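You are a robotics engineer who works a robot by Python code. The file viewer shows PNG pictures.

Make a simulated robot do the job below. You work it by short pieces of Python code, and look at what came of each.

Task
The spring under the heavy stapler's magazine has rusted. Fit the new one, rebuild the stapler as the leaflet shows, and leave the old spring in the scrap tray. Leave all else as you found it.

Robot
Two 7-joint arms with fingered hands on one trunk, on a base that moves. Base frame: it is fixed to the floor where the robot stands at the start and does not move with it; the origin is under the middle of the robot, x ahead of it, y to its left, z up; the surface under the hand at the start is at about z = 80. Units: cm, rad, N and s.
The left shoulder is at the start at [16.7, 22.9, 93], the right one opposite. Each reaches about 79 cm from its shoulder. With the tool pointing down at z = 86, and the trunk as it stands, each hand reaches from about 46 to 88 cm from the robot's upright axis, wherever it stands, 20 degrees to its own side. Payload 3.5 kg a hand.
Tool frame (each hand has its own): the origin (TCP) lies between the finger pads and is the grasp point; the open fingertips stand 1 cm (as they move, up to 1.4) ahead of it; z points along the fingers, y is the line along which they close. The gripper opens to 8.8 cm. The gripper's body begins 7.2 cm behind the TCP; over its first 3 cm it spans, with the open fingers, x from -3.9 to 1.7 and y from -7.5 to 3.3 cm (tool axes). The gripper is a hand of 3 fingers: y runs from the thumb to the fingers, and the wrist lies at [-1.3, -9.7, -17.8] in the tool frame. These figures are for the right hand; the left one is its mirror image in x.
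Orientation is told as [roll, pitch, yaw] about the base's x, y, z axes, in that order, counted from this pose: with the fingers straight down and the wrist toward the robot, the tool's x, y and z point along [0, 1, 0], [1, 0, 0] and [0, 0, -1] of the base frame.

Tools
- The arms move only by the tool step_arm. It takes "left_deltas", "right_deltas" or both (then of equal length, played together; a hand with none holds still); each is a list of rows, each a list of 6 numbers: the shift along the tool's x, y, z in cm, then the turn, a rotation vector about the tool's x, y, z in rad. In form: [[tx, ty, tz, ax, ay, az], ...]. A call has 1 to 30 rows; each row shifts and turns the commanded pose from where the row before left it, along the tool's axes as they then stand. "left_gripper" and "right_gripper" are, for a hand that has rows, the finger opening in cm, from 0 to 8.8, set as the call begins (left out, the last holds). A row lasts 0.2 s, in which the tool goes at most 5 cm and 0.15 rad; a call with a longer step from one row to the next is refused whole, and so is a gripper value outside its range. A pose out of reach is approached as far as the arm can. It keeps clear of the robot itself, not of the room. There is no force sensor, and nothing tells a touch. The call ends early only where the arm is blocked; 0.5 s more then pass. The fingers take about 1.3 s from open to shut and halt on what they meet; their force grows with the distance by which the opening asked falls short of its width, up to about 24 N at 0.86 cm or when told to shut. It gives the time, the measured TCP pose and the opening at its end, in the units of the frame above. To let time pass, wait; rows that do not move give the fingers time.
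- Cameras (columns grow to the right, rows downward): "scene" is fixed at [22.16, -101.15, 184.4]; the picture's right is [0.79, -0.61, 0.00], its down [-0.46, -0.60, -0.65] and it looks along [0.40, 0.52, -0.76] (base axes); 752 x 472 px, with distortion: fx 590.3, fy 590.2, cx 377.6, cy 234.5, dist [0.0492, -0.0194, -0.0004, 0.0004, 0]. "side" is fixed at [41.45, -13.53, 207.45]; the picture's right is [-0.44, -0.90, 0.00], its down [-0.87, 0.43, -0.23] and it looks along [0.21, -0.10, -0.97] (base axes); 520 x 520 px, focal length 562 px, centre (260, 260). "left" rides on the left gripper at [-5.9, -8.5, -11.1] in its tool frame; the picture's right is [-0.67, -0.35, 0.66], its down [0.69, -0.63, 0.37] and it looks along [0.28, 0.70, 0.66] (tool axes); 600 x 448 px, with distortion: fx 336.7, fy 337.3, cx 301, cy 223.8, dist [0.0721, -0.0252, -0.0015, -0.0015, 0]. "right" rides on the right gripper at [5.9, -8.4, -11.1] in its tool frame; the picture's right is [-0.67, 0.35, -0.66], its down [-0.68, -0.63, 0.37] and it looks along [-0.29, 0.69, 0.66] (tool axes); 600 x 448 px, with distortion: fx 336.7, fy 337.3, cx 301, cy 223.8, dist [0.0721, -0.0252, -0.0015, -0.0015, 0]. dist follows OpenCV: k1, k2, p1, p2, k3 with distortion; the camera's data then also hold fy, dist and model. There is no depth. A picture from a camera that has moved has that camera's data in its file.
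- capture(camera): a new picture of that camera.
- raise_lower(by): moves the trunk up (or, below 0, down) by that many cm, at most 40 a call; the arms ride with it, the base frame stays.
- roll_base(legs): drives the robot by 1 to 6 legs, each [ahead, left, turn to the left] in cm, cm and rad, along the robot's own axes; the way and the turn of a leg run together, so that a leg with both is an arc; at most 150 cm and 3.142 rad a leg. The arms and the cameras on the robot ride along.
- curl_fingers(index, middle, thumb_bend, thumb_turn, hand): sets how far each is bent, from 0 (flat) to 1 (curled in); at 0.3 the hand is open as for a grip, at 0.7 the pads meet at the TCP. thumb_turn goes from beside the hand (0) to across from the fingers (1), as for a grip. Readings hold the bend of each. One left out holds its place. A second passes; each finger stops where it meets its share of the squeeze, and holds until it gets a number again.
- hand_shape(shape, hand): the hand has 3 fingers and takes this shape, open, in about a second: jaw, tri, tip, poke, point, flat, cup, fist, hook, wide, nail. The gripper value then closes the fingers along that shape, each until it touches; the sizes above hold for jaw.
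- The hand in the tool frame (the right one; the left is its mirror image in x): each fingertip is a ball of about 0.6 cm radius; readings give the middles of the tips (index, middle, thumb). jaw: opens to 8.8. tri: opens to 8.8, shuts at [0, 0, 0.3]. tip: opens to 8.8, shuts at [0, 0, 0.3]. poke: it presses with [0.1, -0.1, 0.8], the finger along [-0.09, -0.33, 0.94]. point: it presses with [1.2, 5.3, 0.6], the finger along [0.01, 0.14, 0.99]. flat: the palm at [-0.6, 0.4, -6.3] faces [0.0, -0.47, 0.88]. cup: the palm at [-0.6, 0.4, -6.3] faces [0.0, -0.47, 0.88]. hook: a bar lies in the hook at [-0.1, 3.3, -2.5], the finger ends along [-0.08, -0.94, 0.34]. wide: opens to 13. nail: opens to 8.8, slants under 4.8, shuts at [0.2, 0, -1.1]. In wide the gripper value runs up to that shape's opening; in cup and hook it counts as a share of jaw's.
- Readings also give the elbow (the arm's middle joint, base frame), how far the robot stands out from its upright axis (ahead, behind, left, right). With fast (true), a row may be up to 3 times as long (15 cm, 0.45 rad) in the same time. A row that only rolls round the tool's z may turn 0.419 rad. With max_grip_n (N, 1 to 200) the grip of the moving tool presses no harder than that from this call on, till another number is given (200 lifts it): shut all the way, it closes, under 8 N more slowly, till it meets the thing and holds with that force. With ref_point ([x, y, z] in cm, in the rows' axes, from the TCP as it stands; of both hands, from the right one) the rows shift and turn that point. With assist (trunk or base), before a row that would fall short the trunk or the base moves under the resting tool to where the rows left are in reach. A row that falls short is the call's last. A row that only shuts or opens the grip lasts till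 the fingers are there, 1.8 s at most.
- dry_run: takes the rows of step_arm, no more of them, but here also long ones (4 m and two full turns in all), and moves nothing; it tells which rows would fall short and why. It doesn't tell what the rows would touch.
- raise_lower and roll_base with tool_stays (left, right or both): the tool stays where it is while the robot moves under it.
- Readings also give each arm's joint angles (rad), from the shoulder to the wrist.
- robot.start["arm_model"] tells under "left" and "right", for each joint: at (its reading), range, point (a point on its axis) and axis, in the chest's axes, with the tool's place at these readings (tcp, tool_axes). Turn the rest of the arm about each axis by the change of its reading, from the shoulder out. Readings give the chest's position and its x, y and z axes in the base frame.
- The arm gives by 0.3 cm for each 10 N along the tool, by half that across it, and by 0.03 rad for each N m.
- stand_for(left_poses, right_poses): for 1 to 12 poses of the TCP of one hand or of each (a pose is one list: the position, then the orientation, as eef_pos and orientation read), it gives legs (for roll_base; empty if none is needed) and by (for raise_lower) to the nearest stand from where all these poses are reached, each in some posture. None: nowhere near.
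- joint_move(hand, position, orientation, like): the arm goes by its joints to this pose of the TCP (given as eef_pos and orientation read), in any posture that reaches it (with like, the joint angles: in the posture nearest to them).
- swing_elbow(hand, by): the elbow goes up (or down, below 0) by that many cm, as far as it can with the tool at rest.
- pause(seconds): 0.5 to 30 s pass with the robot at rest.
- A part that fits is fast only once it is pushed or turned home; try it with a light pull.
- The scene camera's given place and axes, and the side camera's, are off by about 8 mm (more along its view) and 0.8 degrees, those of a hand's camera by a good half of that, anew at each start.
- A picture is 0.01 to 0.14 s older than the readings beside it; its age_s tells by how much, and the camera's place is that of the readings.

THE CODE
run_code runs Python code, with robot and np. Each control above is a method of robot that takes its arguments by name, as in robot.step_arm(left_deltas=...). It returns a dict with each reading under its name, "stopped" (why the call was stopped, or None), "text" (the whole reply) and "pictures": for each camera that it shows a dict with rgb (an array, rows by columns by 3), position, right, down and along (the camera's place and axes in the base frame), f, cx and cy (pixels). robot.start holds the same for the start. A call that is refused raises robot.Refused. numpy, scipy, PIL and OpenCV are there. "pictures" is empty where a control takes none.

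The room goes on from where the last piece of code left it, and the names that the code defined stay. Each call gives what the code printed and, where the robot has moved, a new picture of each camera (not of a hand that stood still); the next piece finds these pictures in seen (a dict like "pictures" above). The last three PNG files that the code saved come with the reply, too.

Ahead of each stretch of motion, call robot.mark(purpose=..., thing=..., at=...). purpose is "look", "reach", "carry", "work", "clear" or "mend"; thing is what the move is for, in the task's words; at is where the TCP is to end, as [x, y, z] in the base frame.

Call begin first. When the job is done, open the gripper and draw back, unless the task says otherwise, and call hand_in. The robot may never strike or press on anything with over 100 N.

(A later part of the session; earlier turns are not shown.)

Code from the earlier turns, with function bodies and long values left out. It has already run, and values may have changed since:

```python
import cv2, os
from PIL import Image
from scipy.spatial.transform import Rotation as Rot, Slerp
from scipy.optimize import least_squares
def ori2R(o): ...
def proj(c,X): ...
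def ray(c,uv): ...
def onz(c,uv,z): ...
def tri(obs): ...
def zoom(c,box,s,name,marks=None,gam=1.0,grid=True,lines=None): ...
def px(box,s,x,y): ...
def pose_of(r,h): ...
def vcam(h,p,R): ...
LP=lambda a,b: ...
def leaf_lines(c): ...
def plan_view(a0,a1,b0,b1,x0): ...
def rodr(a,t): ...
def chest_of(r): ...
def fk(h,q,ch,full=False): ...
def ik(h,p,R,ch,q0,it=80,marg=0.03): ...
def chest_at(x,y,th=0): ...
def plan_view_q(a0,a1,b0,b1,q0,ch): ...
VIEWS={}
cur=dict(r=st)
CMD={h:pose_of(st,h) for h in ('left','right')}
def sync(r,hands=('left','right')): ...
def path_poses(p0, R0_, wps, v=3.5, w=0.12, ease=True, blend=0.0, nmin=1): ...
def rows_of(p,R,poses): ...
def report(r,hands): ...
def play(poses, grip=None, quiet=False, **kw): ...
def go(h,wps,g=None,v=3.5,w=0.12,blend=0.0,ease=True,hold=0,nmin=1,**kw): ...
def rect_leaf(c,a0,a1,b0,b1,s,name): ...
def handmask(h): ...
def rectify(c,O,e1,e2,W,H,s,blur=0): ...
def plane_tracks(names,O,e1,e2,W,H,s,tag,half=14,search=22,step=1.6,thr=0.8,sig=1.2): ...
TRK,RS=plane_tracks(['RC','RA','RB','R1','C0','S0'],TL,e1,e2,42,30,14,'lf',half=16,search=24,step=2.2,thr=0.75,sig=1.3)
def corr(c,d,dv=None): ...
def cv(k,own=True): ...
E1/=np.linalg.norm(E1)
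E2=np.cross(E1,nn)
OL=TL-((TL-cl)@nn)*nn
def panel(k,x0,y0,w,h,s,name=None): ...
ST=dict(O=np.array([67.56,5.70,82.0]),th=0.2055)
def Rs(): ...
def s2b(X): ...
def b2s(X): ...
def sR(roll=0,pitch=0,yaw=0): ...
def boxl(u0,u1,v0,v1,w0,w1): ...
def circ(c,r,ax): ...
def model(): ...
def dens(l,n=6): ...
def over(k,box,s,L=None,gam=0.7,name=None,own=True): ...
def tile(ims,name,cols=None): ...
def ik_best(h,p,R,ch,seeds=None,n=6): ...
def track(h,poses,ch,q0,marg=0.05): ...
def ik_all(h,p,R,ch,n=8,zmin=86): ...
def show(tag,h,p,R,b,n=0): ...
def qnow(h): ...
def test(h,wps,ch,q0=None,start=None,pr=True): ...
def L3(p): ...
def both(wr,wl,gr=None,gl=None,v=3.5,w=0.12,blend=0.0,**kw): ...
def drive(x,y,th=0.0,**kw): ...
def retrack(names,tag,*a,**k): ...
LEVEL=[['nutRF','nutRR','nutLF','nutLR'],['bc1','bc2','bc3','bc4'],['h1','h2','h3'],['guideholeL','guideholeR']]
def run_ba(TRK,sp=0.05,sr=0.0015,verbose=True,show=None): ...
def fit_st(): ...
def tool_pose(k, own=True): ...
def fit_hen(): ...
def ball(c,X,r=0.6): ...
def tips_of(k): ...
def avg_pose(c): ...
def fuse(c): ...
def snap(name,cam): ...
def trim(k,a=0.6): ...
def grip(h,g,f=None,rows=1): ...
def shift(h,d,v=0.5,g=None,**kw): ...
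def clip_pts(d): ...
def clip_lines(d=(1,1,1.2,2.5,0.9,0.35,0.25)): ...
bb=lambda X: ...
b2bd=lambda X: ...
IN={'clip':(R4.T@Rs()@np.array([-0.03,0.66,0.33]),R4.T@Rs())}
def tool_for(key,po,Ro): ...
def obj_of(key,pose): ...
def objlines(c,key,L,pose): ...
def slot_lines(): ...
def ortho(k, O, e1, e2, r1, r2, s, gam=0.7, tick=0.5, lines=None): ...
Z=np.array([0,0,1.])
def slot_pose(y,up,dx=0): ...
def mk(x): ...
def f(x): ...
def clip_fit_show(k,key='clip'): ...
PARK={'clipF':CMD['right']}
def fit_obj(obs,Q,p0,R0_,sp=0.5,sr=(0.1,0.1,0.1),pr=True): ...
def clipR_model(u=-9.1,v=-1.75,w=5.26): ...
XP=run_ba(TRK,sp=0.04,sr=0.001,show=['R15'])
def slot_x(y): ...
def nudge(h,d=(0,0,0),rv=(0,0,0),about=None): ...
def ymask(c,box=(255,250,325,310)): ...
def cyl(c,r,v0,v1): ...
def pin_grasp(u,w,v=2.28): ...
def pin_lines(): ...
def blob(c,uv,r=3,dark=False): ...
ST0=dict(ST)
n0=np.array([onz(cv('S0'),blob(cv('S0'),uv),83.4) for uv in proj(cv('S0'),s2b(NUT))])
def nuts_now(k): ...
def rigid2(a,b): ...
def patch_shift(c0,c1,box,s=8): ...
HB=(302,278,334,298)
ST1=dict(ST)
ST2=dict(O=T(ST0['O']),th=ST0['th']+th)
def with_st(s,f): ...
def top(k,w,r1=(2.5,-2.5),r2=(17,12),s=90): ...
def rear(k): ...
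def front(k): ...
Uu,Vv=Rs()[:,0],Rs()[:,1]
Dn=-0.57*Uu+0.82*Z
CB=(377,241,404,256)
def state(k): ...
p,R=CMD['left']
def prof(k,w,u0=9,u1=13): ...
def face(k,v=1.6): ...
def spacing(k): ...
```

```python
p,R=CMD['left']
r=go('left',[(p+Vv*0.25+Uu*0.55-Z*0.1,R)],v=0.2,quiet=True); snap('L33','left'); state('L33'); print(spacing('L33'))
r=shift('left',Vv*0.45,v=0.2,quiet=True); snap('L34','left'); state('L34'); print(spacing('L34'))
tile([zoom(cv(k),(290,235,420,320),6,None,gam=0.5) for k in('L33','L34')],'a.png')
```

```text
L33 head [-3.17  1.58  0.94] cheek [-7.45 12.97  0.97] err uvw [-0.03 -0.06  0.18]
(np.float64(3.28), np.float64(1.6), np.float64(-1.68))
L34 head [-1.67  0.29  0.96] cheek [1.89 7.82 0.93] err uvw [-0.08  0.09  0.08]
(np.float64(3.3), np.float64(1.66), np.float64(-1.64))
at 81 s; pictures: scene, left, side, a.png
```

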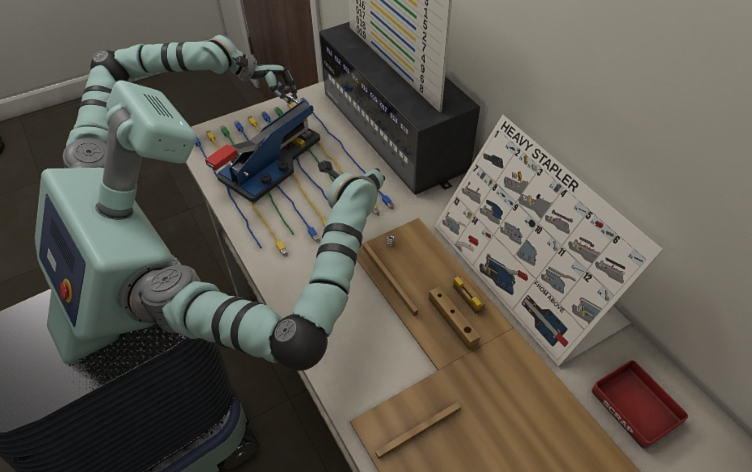

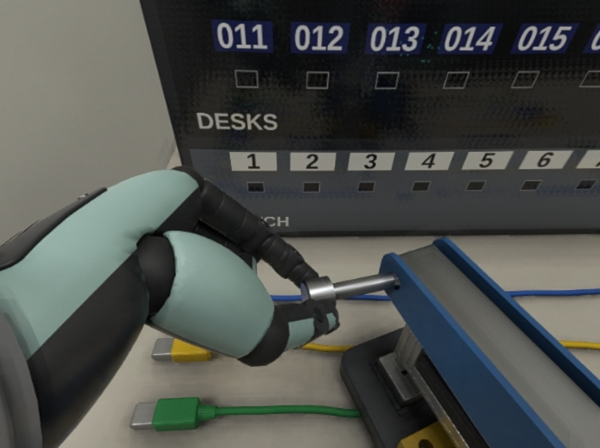

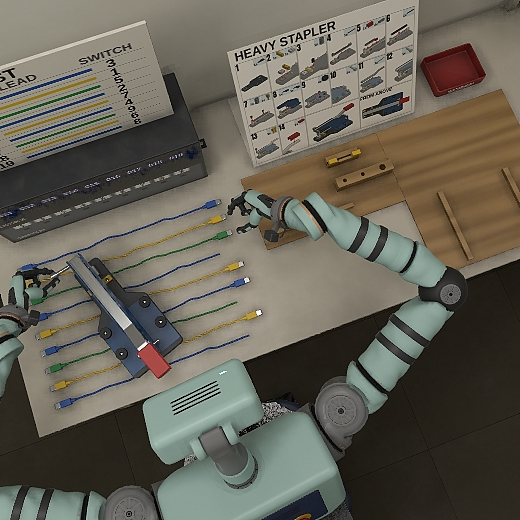

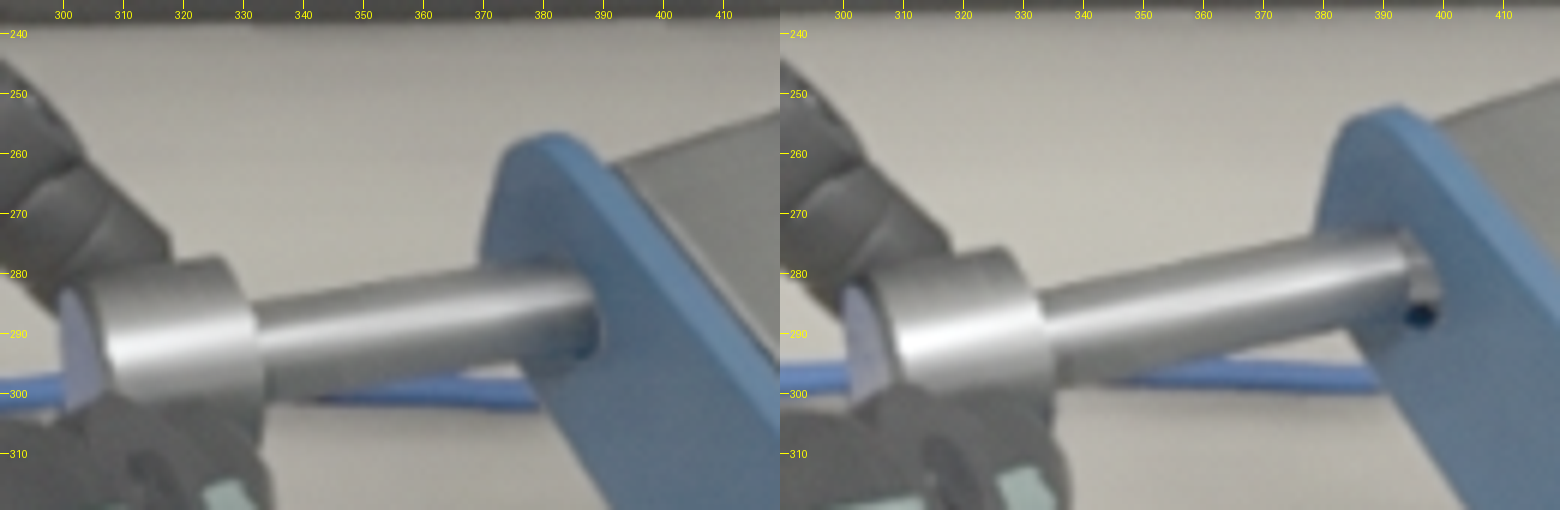

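```python
r=shift('left',-Uu*0.22-Vv*0.05,v=0.2,quiet=True); snap('L35','left'); state('L35'); print(spacing('L35'))
tile([zoom(cv(k),(365,240,415,300),12,None,gam=0.5) for k in('L34','L35')],'a.png')
```

```text
L35 head [-0.84 -0.11  0.99] cheek [-0.16  6.83  0.91] err uvw [0.04 0.08 0.08]
(np.float64(3.28), np.float64(1.68), np.float64(-1.6))
at 82 s; pictures: scene, side, a.png
```

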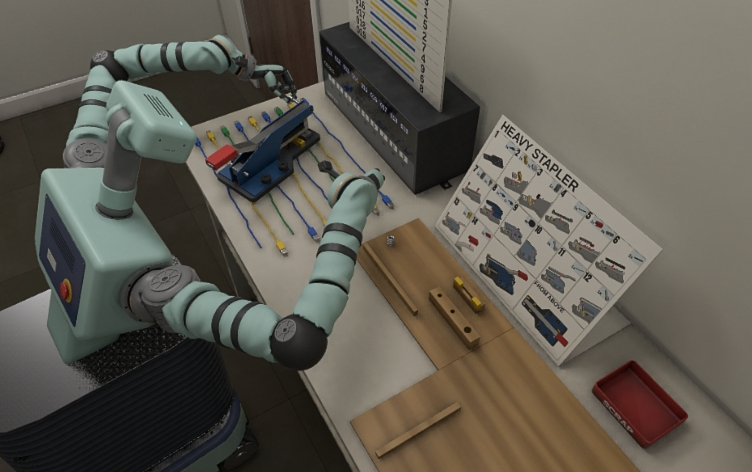

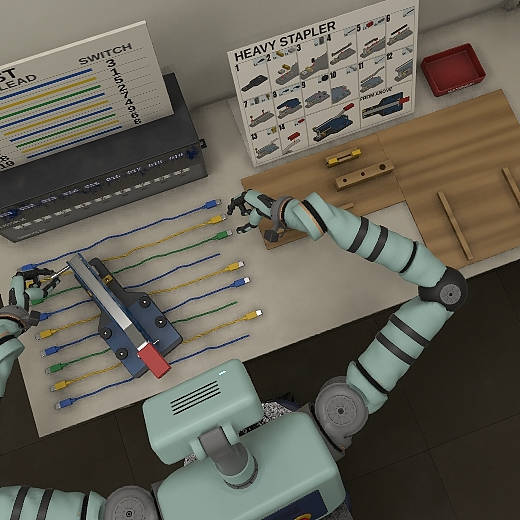

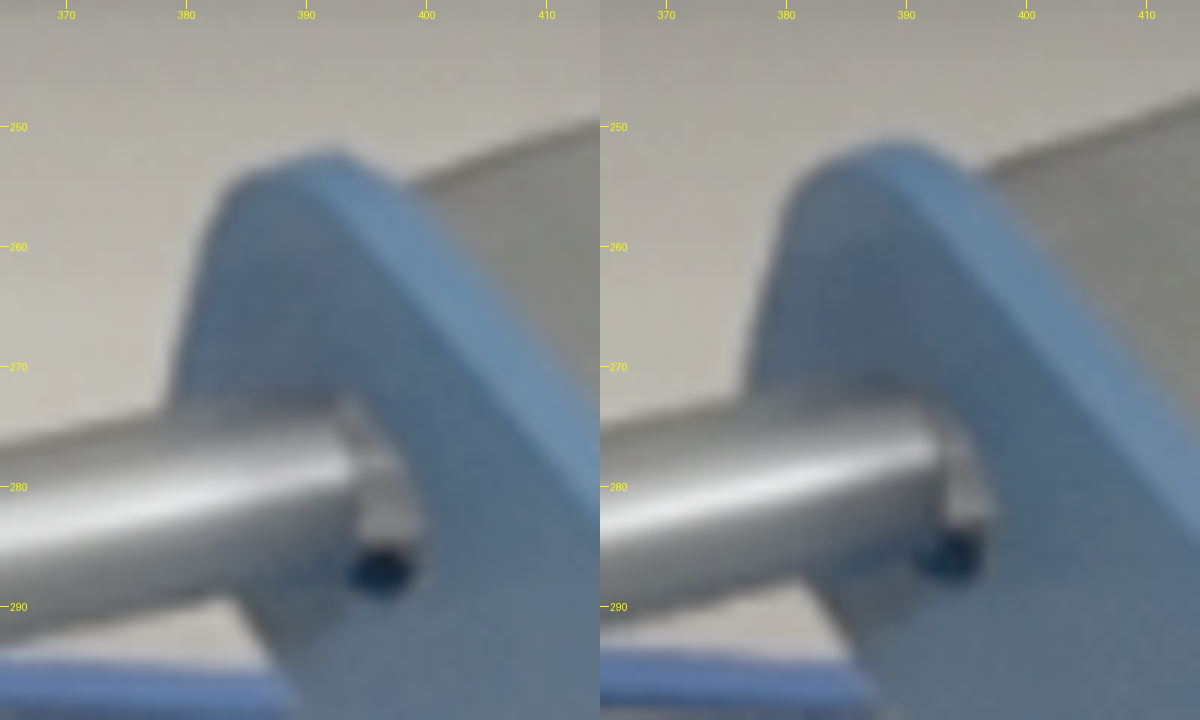

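```python
r=shift('left',-Uu*0.2,v=0.2,quiet=True); snap('L36','left'); state('L36'); print(spacing('L36'))
tile([zoom(cv(k),(365,240,415,300),10,None,gam=0.5) for k in('L36',)],'a.png')
```

```text
L36 head [ 0.36 -0.87  0.98] cheek [-2.    3.69  0.92] err uvw [0.03 0.05 0.03]
(np.float64(3.26), np.float64(1.64), np.float64(-1.62))
at 83 s; pictures: scene, side, a.png
```

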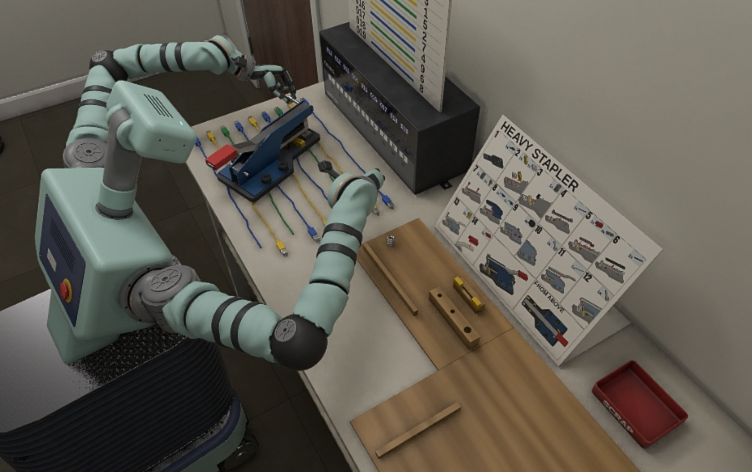

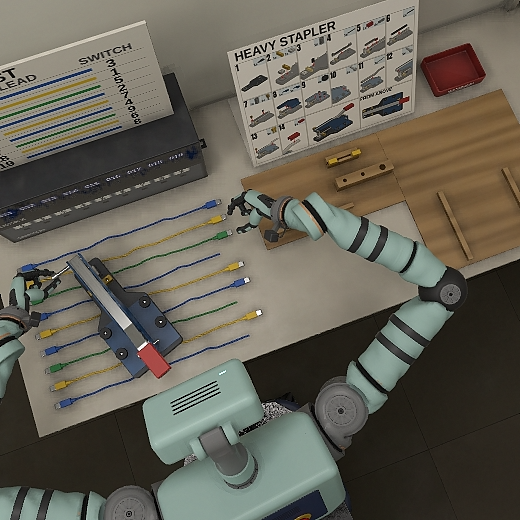

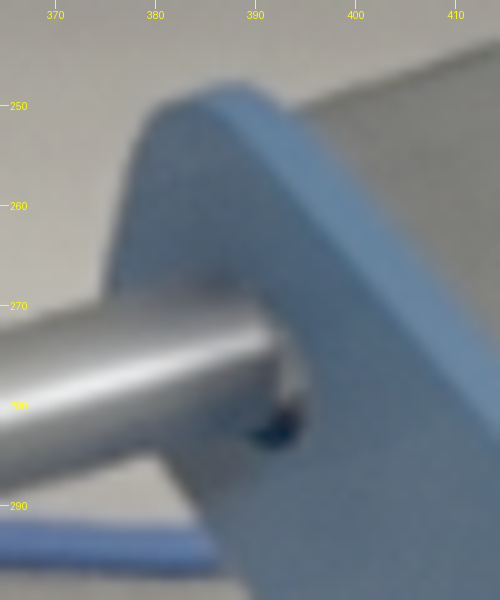

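```python
p,R=CMD['left']
r=go('left',[(p+Vv*0.27-Uu*0.05,R),(p+Vv*0.4-Uu*0.4,R)],v=0.1,quiet=True); snap('L37','left'); state('L37'); print(spacing('L37'))
tile([zoom(cv(k),(365,235,415,295),10,None,gam=0.5) for k in('L37',)],'a.png')
```

```text
L37 head [ 0.81 -0.8   0.94] cheek [ 0.24 -3.22  0.94] err uvw [-0.04  0.1   0.11]
(np.float64(3.3), np.float64(1.66), np.float64(-1.64))
at 85 s; pictures: scene, left, side, a.png
```

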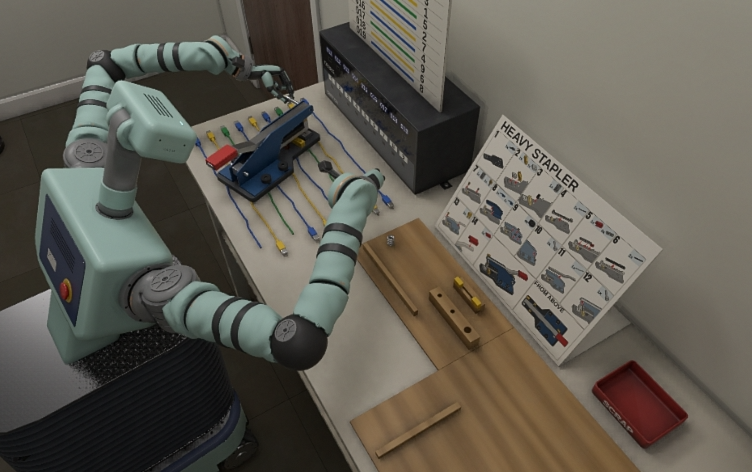

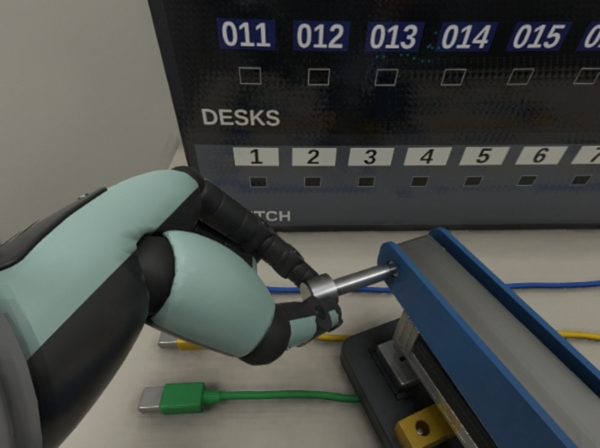

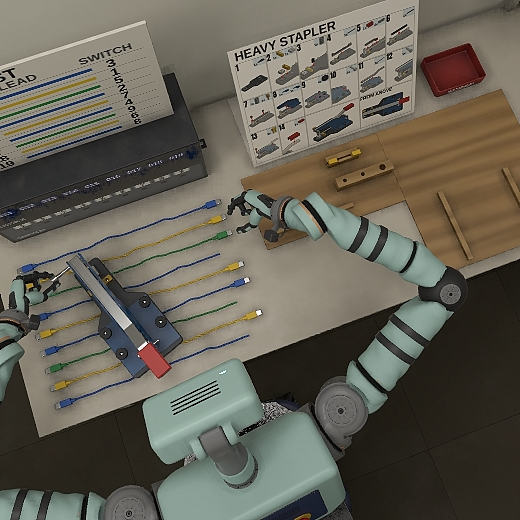

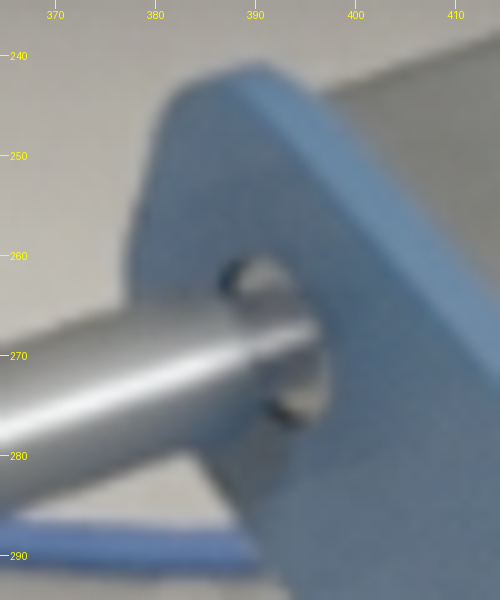

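```python
r=shift('left',Vv*0.45,v=0.2,quiet=True); snap('L38','left'); d=state('L38')
if d>4:
    r=shift('left',Vv*1.2,v=0.5); snap('L39','left'); print(spacing('L39')); c=cv('L39')
    tile([zoom(c,(290,225,450,325),6,None,gam=0.5),zoom(c,(290,225,450,325),6,None,gam=0.5,lines=objlines(c,'pin',pin_lines(),tool_pose('L39'))+[proj(c,s2b(circ((14.7,1.68,7.42),0.45,1)))])],'a.png')
```

```text
L38 head [ 0.35 -0.95  0.96] cheek [ 7.04 -6.29  0.94] err uvw [0.08 0.04 0.01]
left p [79.97 16.84 89.87] o [-0.805  0.003  0.203] gap 0.77 err [-0.049  0.015  0.098] [-0.006  0.002 -0.004] q [ 1.824  1.597 -1.072  1.852  1.82  -0.85   1.52 ]
(np.float64(3.3), np.float64(1.64), np.float64(-1.66))
at 87 s; pictures: scene, left, side, a.png
```

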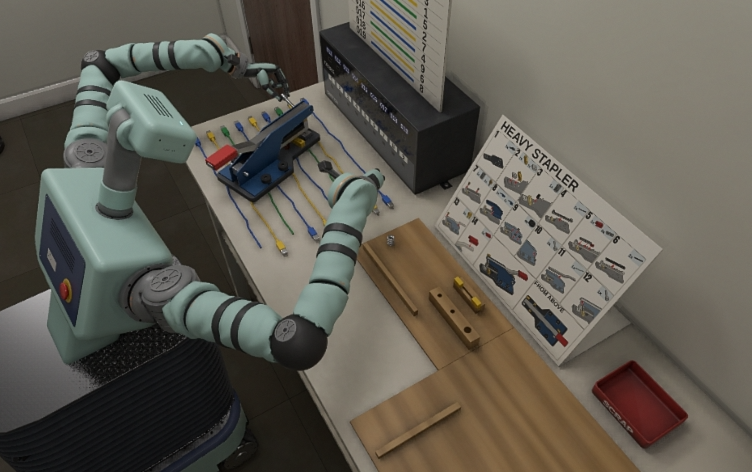

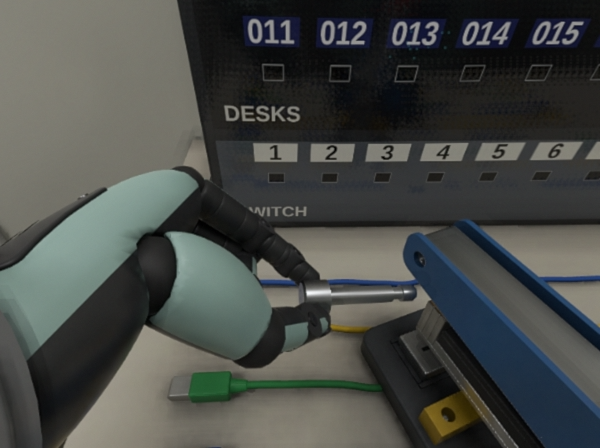

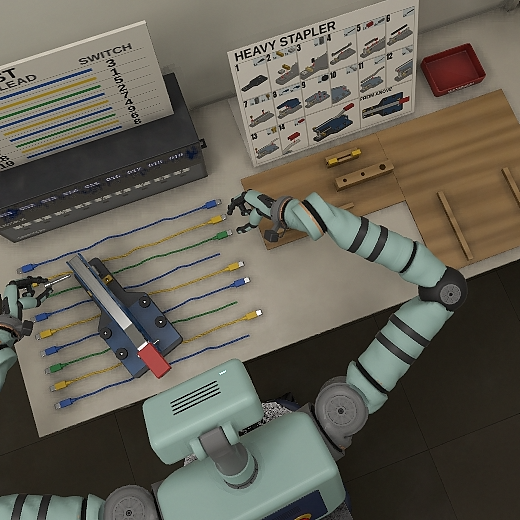

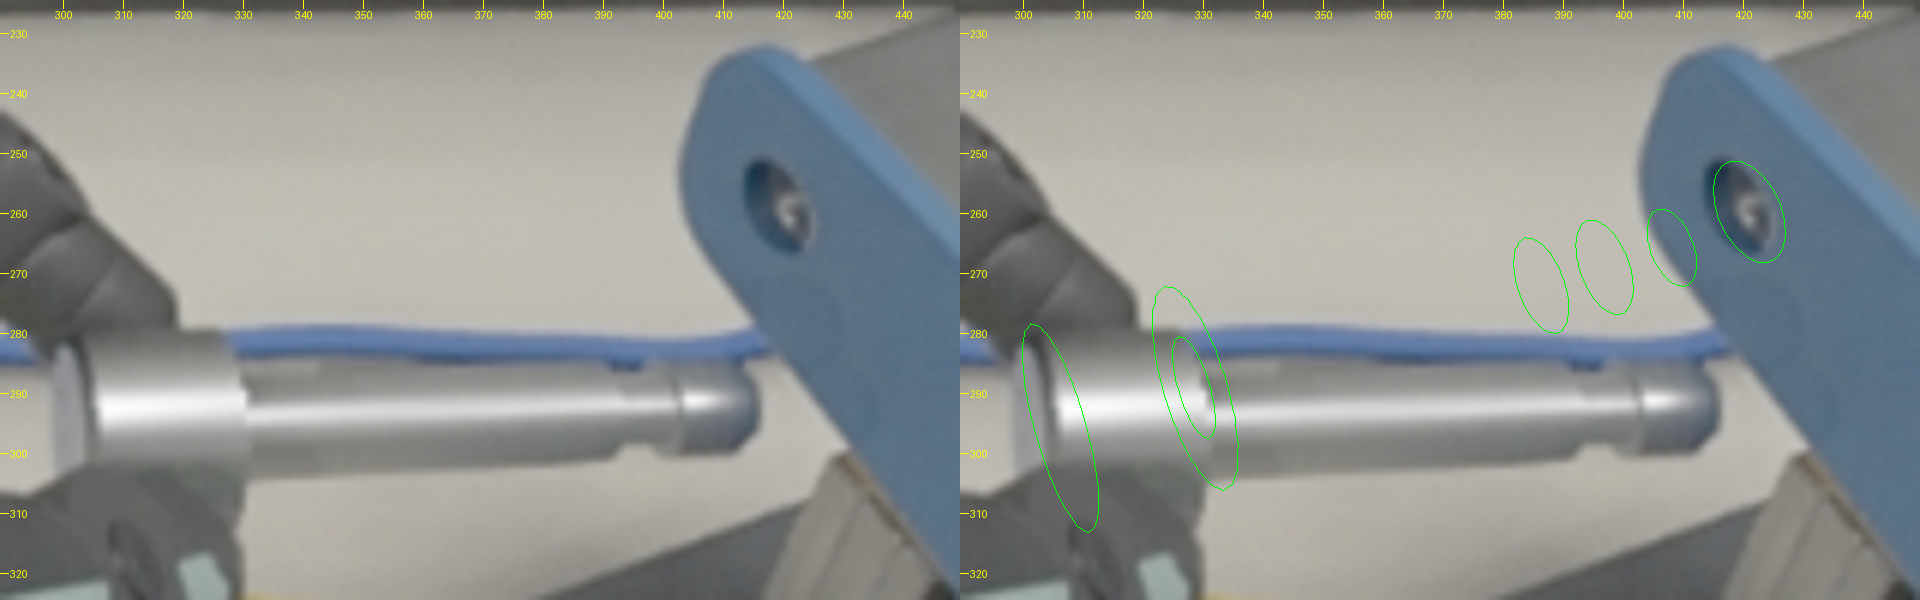

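```python
Rhole=ori2R([0.77,0,-1.2]); print('pin dir',Rhole@IN['pin'][1][:,2])
H1=XP['h1']+bb([0.76,0.1,0]); H2=XP['h2']+bb([0.76,0.1,0])
B=(12,-48)
pre=np.array([H2[0]-B[0]+12.85-1,H2[1]-B[1]-4.05+6,100.])
qq=test('left',[(CMD['left'][0]+[-2,3,7],sR(-0.6,0,-0.2)),(pre,Rhole)],chest_of(cur['r']))
robot.mark(purpose='carry',thing="the stapler's front pin",at=L3(H2+[0,0,1]))
r=go('left',[(CMD['left'][0]+[-2,3,7],sR(-0.6,0,-0.2)),(pre+[0,0,3],Rhole)],blend=1.5,w=0.12,max_grip_n=10)
off={h:(CMD[h][0]-pose_of(cur['r'],h)[0]) for h in CMD}
drive(*B)
snap('L40','left'); snap('R40','right'); trim('L40',1); trim('R40',1)
zoom(cv('L40'),(290,235,440,325),6,'a.png',gam=0.6,lines=objlines(cv('L40'),'pin',pin_lines(),tool_pose('L40')))
```

```text
pin dir [ 0.002  0.    -1.   ]
   left [78.  19.8 96.8] q [ 2.01  1.57 -1.03  1.65  2.19 -1.29  1.24] el [ 45.  44. 100.] miss 0.00
   left [ 73.5  -7.4 100. ] q [ 2.39  0.82 -1.12  1.74  1.69 -1.64  0.56] el [ 57.  25. 105.] miss 0.00
left p [ 73.52  -7.31 103.26] o [ 0.771 -0.006 -1.203] gap 1.04 err [0.008 0.08  0.26 ] [-0.005 -0.003 -0.003] q [ 2.431  0.808 -1.073  1.679  1.756 -1.684  0.525]
base [11.52, -48.06, 0.003] None
trim left [-0.09 -0.05 -0.04] [-0.8 -1.2  1.3]
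trim right [-0.01 -0.05  0.  ] [-0.6  0.   0.1]
at 95 s; pictures: scene, right, left, side, a.png
```

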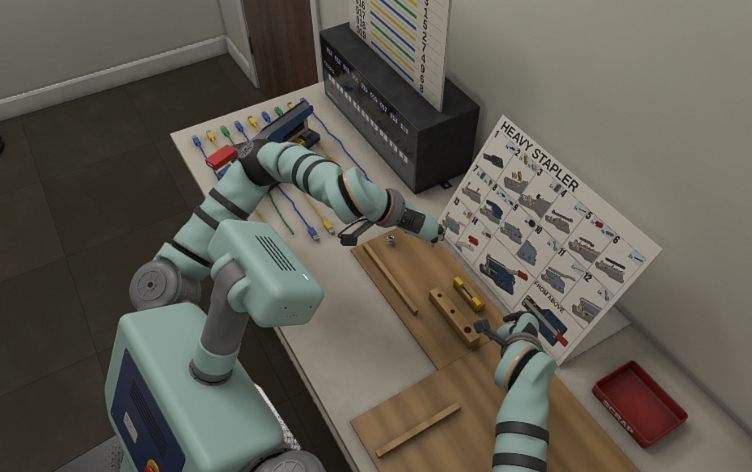

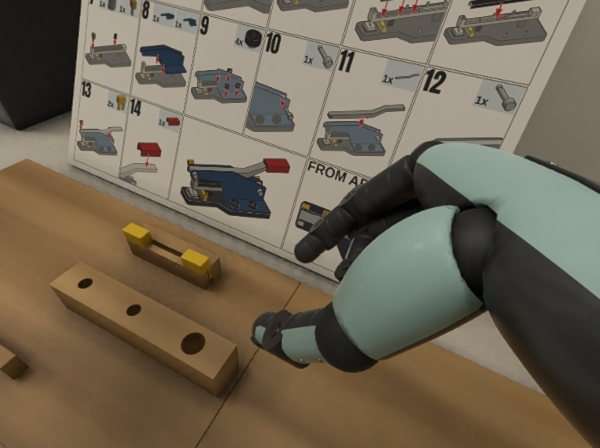

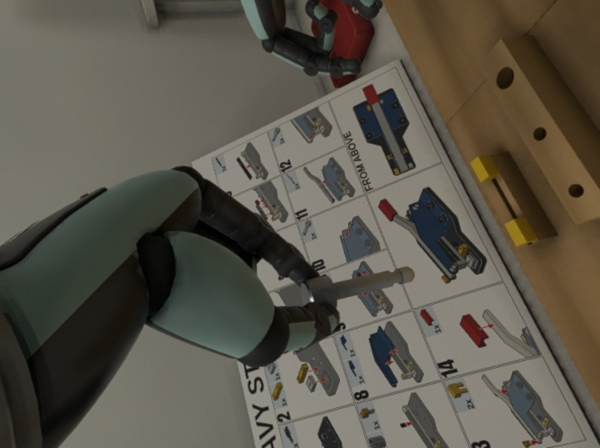

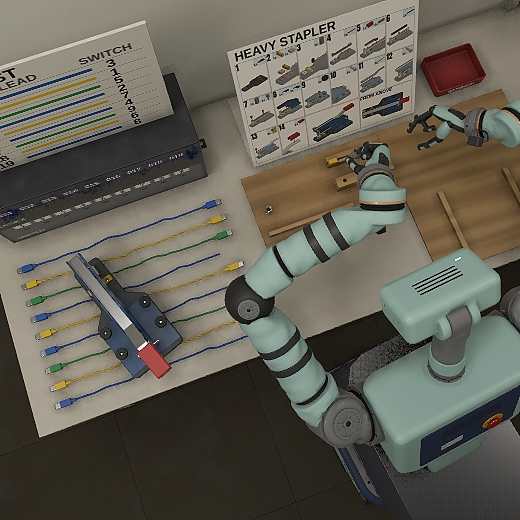

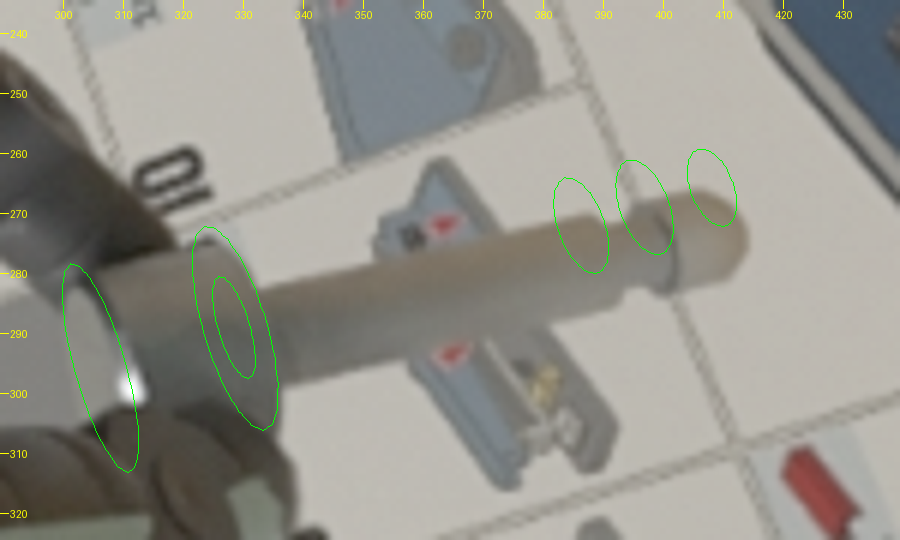

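```python
RS=retrack(['RC','RA','RB','R40','L40','R1','R7','R18','C0','S0'],'lf',OL,E1,E2,42,30,14,half=16,search=10,step=2.4,thr=0.85,sig=1.3)
def dark_c(c,uv,r=14):
    g=cv2.cvtColor(c['rgb'],cv2.COLOR_RGB2GRAY).astype(np.float32); x,y=np.round(uv).astype(int)
    W=cv2.resize(g[y-r:y+r+1,x-r:x+r+1],None,fx=6,fy=6,interpolation=cv2.INTER_CUBIC); bg=np.median(np.r_[W[0],W[-1],W[:,0],W[:,-1]]); 
    m=(W<0.72*bg).astype(np.uint8); n_,lab=cv2.connectedComponents(m); m=(lab==lab[W.shape[0]//2,W.shape[1]//2]).astype(np.uint8)
    ct=max(cv2.findContours(m,cv2.RETR_EXTERNAL,cv2.CHAIN_APPROX_NONE)[0],key=len); (cx,cy),ax,an=cv2.fitEllipse(ct)
    return np.array([x-r+(cx+0.5)/6-0.5,y-r+(cy+0.5)/6-0.5]),max(ax)/6
for nm,a,b in(('k1',(85,283),(576,190)),('k2',(133,310),(540,134)),('k3',(193,343),(505,77))):
    (ua,da),(ub,db)=dark_c(VIEWS['R40'],np.array(a),18 if nm=='k3' else 12),dark_c(VIEWS['L40'],np.array(b),14 if nm=='k3' else 11); TRK[nm]={'R40':ua,'L40':ub}; print(nm,da,db)
LEVEL.append(['k1','k2','k3'])
XP=run_ba(TRK,sp=0.04,sr=0.001,show=['L40','R40'])
print([XP[k] for k in('k1','k2','k3')],np.linalg.norm(XP['k2']-cv('L40')['position']))
H1,H2=XP['k1'],XP['k2']
PINP=dict(ho=(0,0,-1.12),hi=(0,0,0),n0=(0,0,3.15),n1=(0,0,3.65),tip=(0,0,4.4))
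def pin_fit(k,obs,key='pin',sr=0.15,sp=0.12):
    # obs: (view, z along the pin, pixel of the axis there, weight across, weight along)
    pose=tool_pose(k); po,Ro=obj_of(key,pose); piv=np.array([0,0,-0.6])
    def mk(x):
        Rm=Ro@Rot.from_rotvec([x[3],x[4],0]).as_matrix(); return po+Ro@piv+x[:3]-Rm@piv,Rm
    def f(x):
        p,Rm=mk(x); out=[]
        for v,z,uv,sa in obs:
            c=cv(v); a,b=proj(c,[p+Rm[:,2]*z,p+Rm[:,2]*(z+0.1)]); t=(b-a)/np.linalg.norm(b-a); e=a-uv
            out+=[(e[0]*t[1]-e[1]*t[0])/0.4,e@t/sa]
        return np.r_[out,x[:3]/sp,x[3:]/sr]
    s_=least_squares(f,np.zeros(5)); p,Rm=mk(s_.x); print('pin fit',s_.x,s_.fun[:-5].round(1))
    IN[key]=(pose[1].T@(p-pose[0]),pose[1].T@Rm); return p,Rm
b_=((290,235),6)
pin_fit('L40',[('L40',1.0,px(*b_,352,326),50),('L40',3.0,px(*b_,580,263),50),('L40',4.0,px(*b_,703,238),50)])
def pin_pose(tip,dirn,Rref,key='pin'):
    t,M=IN[key]; d0=Rref@M[:,2]; ax=np.cross(d0,dirn); Q=Rot.from_rotvec(ax/max(np.linalg.norm(ax),1e-9)*np.arccos(np.clip(d0@dirn,-1,1))).as_matrix(); R=Q@Rref
    return tip-R@(t+M[:,2]*4.4),R
trim('L40',1)
r=go('left',[pin_pose(H2+[0,0,1.0],-Z,Rhole)],v=3)
snap('L41','left'); snap('R41','right')
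def pin_view(k,kt,box,s,extra=()):
    c=cv(k); return zoom(c,box,s,None,gam=0.6,lines=objlines(c,'pin',pin_lines(),tool_pose(kt))+[proj(c,e) for e in extra])
hc=lambda H,r_=0.5:circ(H,r_,2)
tile([pin_view('L41','L41',(290,225,460,325),6,[hc(H2)]),pin_view('R41','L41',(90,190,190,330),6,[hc(H2)])],'a.png')
```

```text
lf 93 Counter({'C0': 93, 'S0': 91, 'R40': 42, 'L40': 40, 'R1': 34, 'RA': 29, 'RB': 25, 'RC': 23, 'R18': 11, 'R7': 10})
k1 15.948741912841797 15.569895426432291
k2 15.869255065917969 14.036954243977865
k3 25.841158548990887 22.906527201334637
left [ 0.065 -0.322 -0.45 ] [ 2.1 -0.2  1.5] +- [0.06 0.06 0.05] [1.2 1.3 1. ]
right [-0.063  0.285  0.639] [ 1.  -2.8  1.1] +- [0.04 0.04 0.04] [0.8 1.  0.8]
L40 43 med 0.06 max 0.4 lf22 [ 0.01  0.05 -0.   -0.03 -0.07  1.42]
R40 45 med 0.04 max 0.2 k3 [-0.01 -0.01 -0.01  0.13  0.24  0.01]
[array([ 74.078, -52.954,  83.473]), array([ 73.583, -57.44 ,  83.474]), array([ 73.026, -62.418,  83.473])] 29.85472091298214
pin fit [ 0.051  0.225  0.007  0.02  -0.033] [ 0.9 -0.  -1.4 -0.   0.8 -0.1]
trim left [ 0.01  0.08 -0.  ] [-0.  -0.1  1.4]
left p [ 73.51 -57.69  89.73] o [ 0.749 -0.034 -1.201] gap 1.03 err [ 0.175 -0.001 -0.051] [-0.001 -0.001 -0.001] q [ 2.236  0.623 -1.201  1.752  1.386 -1.562  0.733]
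at 97 s; pictures: scene, left, side
```

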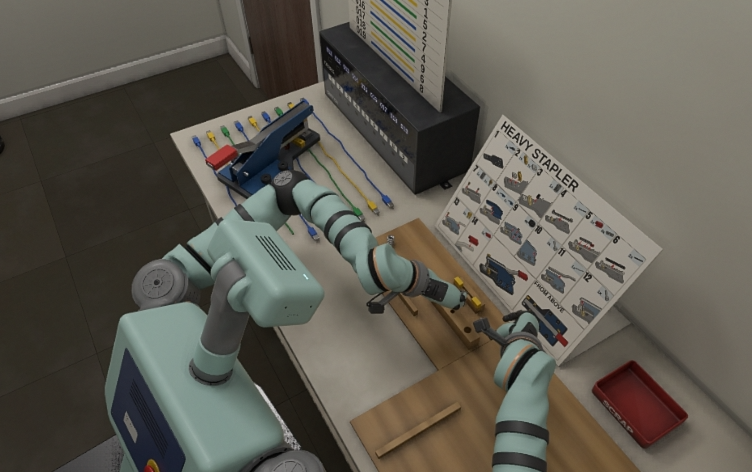

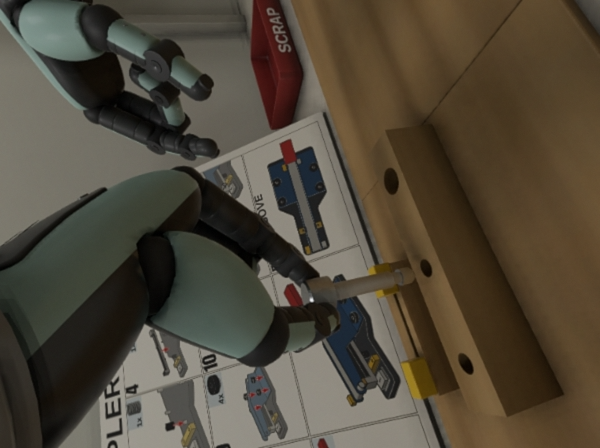

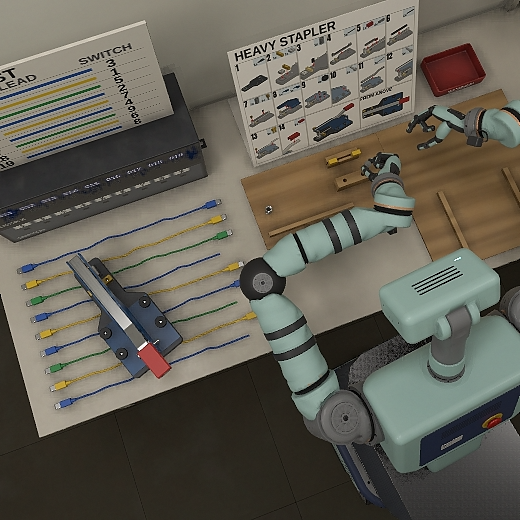

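```python
def hcat(ims,name):
    W=Image.new('RGB',(sum(i.width for i in ims),max(i.height for i in ims))); x=0
    for i in ims: W.paste(i,(x,0)); x+=i.width
    if W.width>1950: W=W.resize((1950,int(W.height*1950/W.width)))
    W.save(name)
hcat([pin_view('L41','L41',(290,235,450,315),6,[hc(H2)]),pin_view('R41','L41',(90,200,180,330),6,[hc(H2)])],'a.png')
```

```text
at 97 s; pictures: a.png
```

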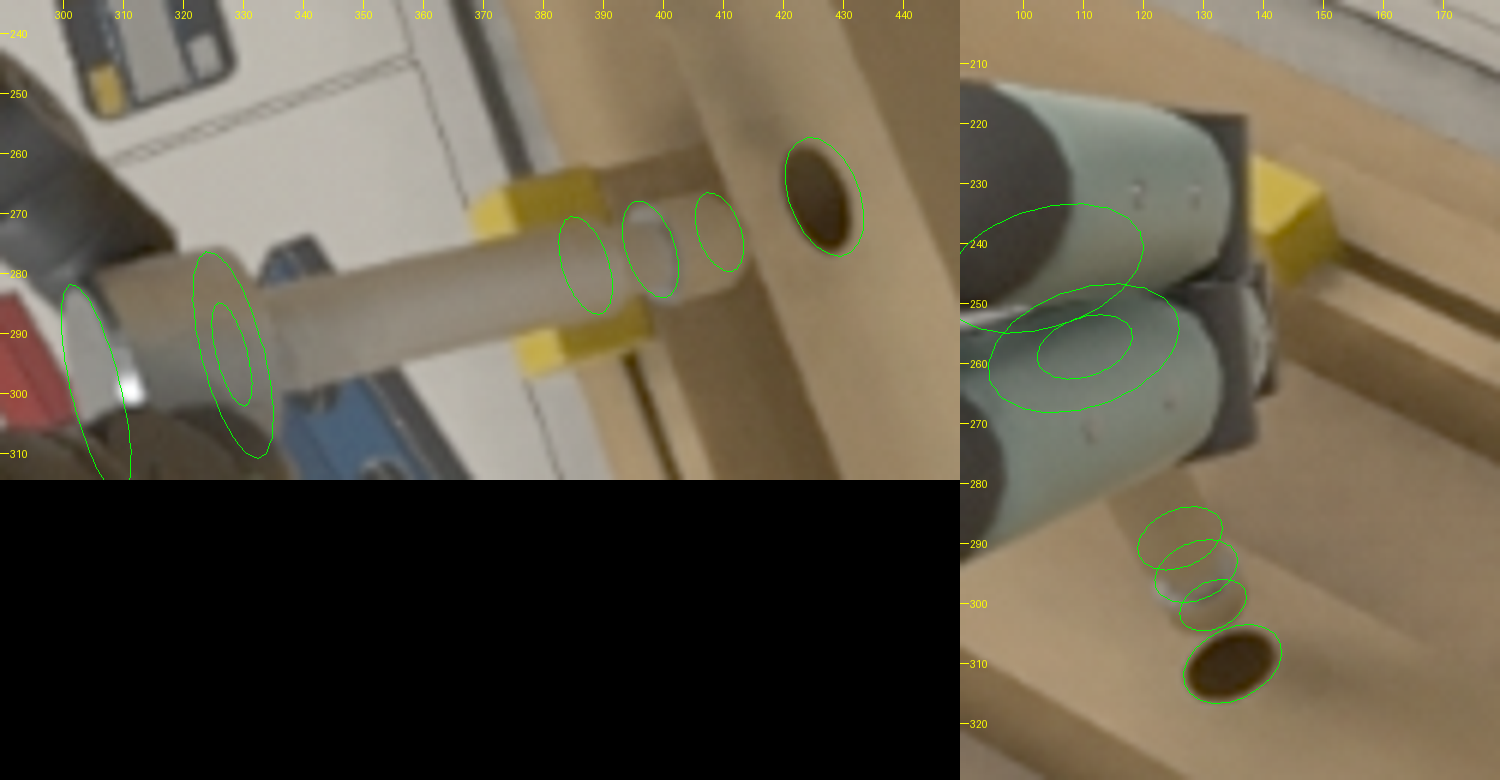

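```python
trim('L41',0.8)
PB=(303,278,345,300)
def lower_pin(H,ref,depths):
    for i,dp in enumerate(depths):
        w=[pin_pose(H+[0,0,0.25],-Z,Rhole)] if i==0 else []
        r=go('left',w+[pin_pose(H-[0,0,dp],-Z,Rhole)],v=0.3 if i==0 else 0.5,quiet=True); k=ref+'_%d'%i; snap(k,'left')
        d=patch_shift(VIEWS[ref],VIEWS[k],PB); e=tool_pose(k)[0]-CMD['left'][0]; print(dp,d,e.round(2))
        if d[0]<-1.3 or e[2]>0.25: return k,False
    return k,True
k,ok=lower_pin(H2,'L41',(0.6,2.0,2.8)); snap('R42','right')
hcat([pin_view(k,k,(290,235,450,335),5,[hc(H2)]),pin_view('R42',k,(90,230,180,330),5,[hc(H2)])],'a.png')
```

```text
trim left [ 0.11  0.06 -0.09] [-1.5 -2.3  0.1]
0.6 [0.98 0.67 0.63] [-0.02  0.05  0.07]
2.0 [ 0.22 -0.72  0.93] [-0.04  0.04  0.02]
2.8 [ 0.19 -0.82  0.91] [-0.06 -0.04  0.16]
at 101 s; pictures: scene, left, side, a.png
```

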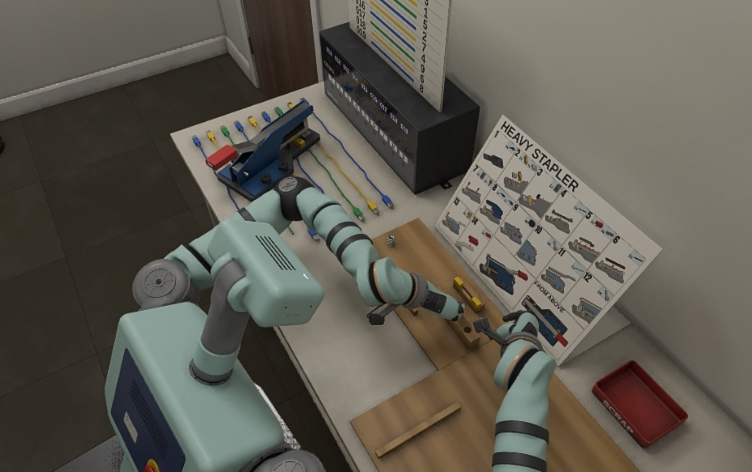

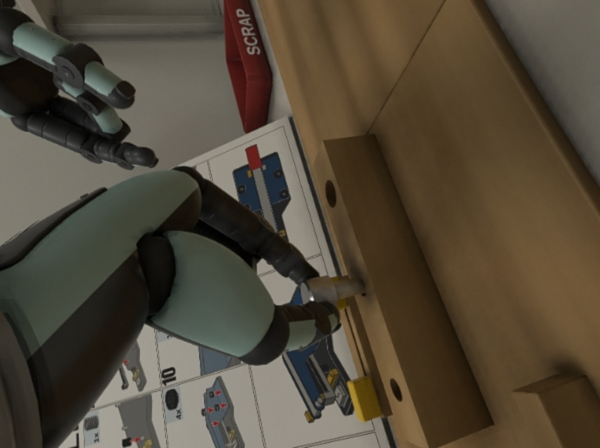

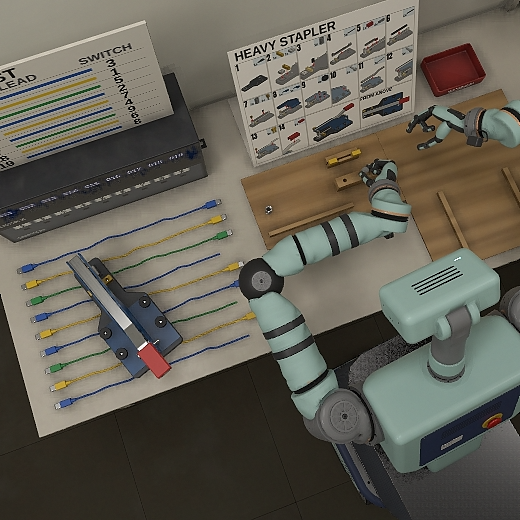

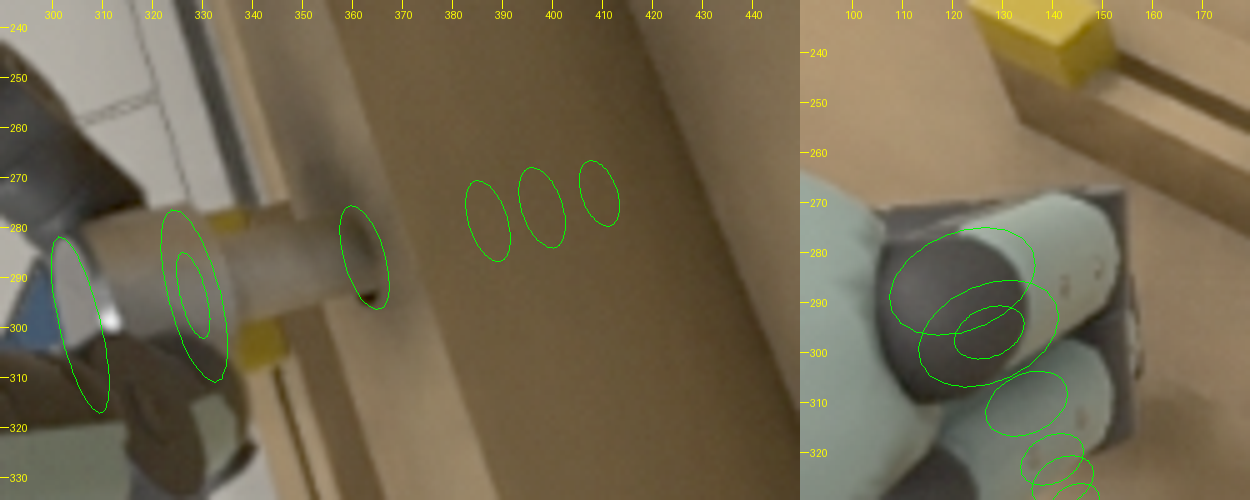

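```python
PARK['pinF']=tool_pose(k)
robot.mark(purpose='clear',thing="the stapler's front pin",at=L3(CMD['left'][0]+[-3,0,5]))
r=grip('left',2.8)
r=shift('left',[-2.0,-0.6,3.5],v=1.5); snap('L43','left'); snap('R43','right'); snap('S43','side'); snap('C43','scene')
def pin_at(H,top): return [circ((H[0],H[1],z),r_,2) for z,r_ in((top,0.8),(top-1.12,0.8),(H[2],0.4))]
hcat([zoom(cv(k),bx,5,None,gam=0.6,lines=[proj(cv(k),l) for l in pin_at(H2,H2[2]+2.3)]) for k,bx in(('L43',(330,210,450,310)),('R43',(80,240,180,340)))],'a.png')
n1=nuts_now('S43'); th,T=rigid2(n0,n1); print(T(ST0['O']),ST0['th']+th)
```

```text
left p [ 73.22 -57.64  86.08] o [ 0.75  -0.035 -1.201] gap 2.87 err [-0.115  0.049  0.099] [-0.002 -0.002 -0.001] q [ 2.171  0.609 -1.236  1.791  1.295 -1.546  0.777]
tips [[-0.03, 2.01, 0.29], [0.68, -0.29, -4.09], [0.04, -2.14, 0.18]]
left p [ 71.25 -58.31  89.62] o [ 0.749 -0.036 -1.2  ] gap 2.87 err [-0.085 -0.021  0.139] [-0.003 -0.002 -0.   ] q [ 2.255  0.606 -1.206  1.805  1.405 -1.618  0.819]
[67.606  5.698 82.094] 0.23935320764360443
at 104 s; pictures: scene, left, side, a.png
```

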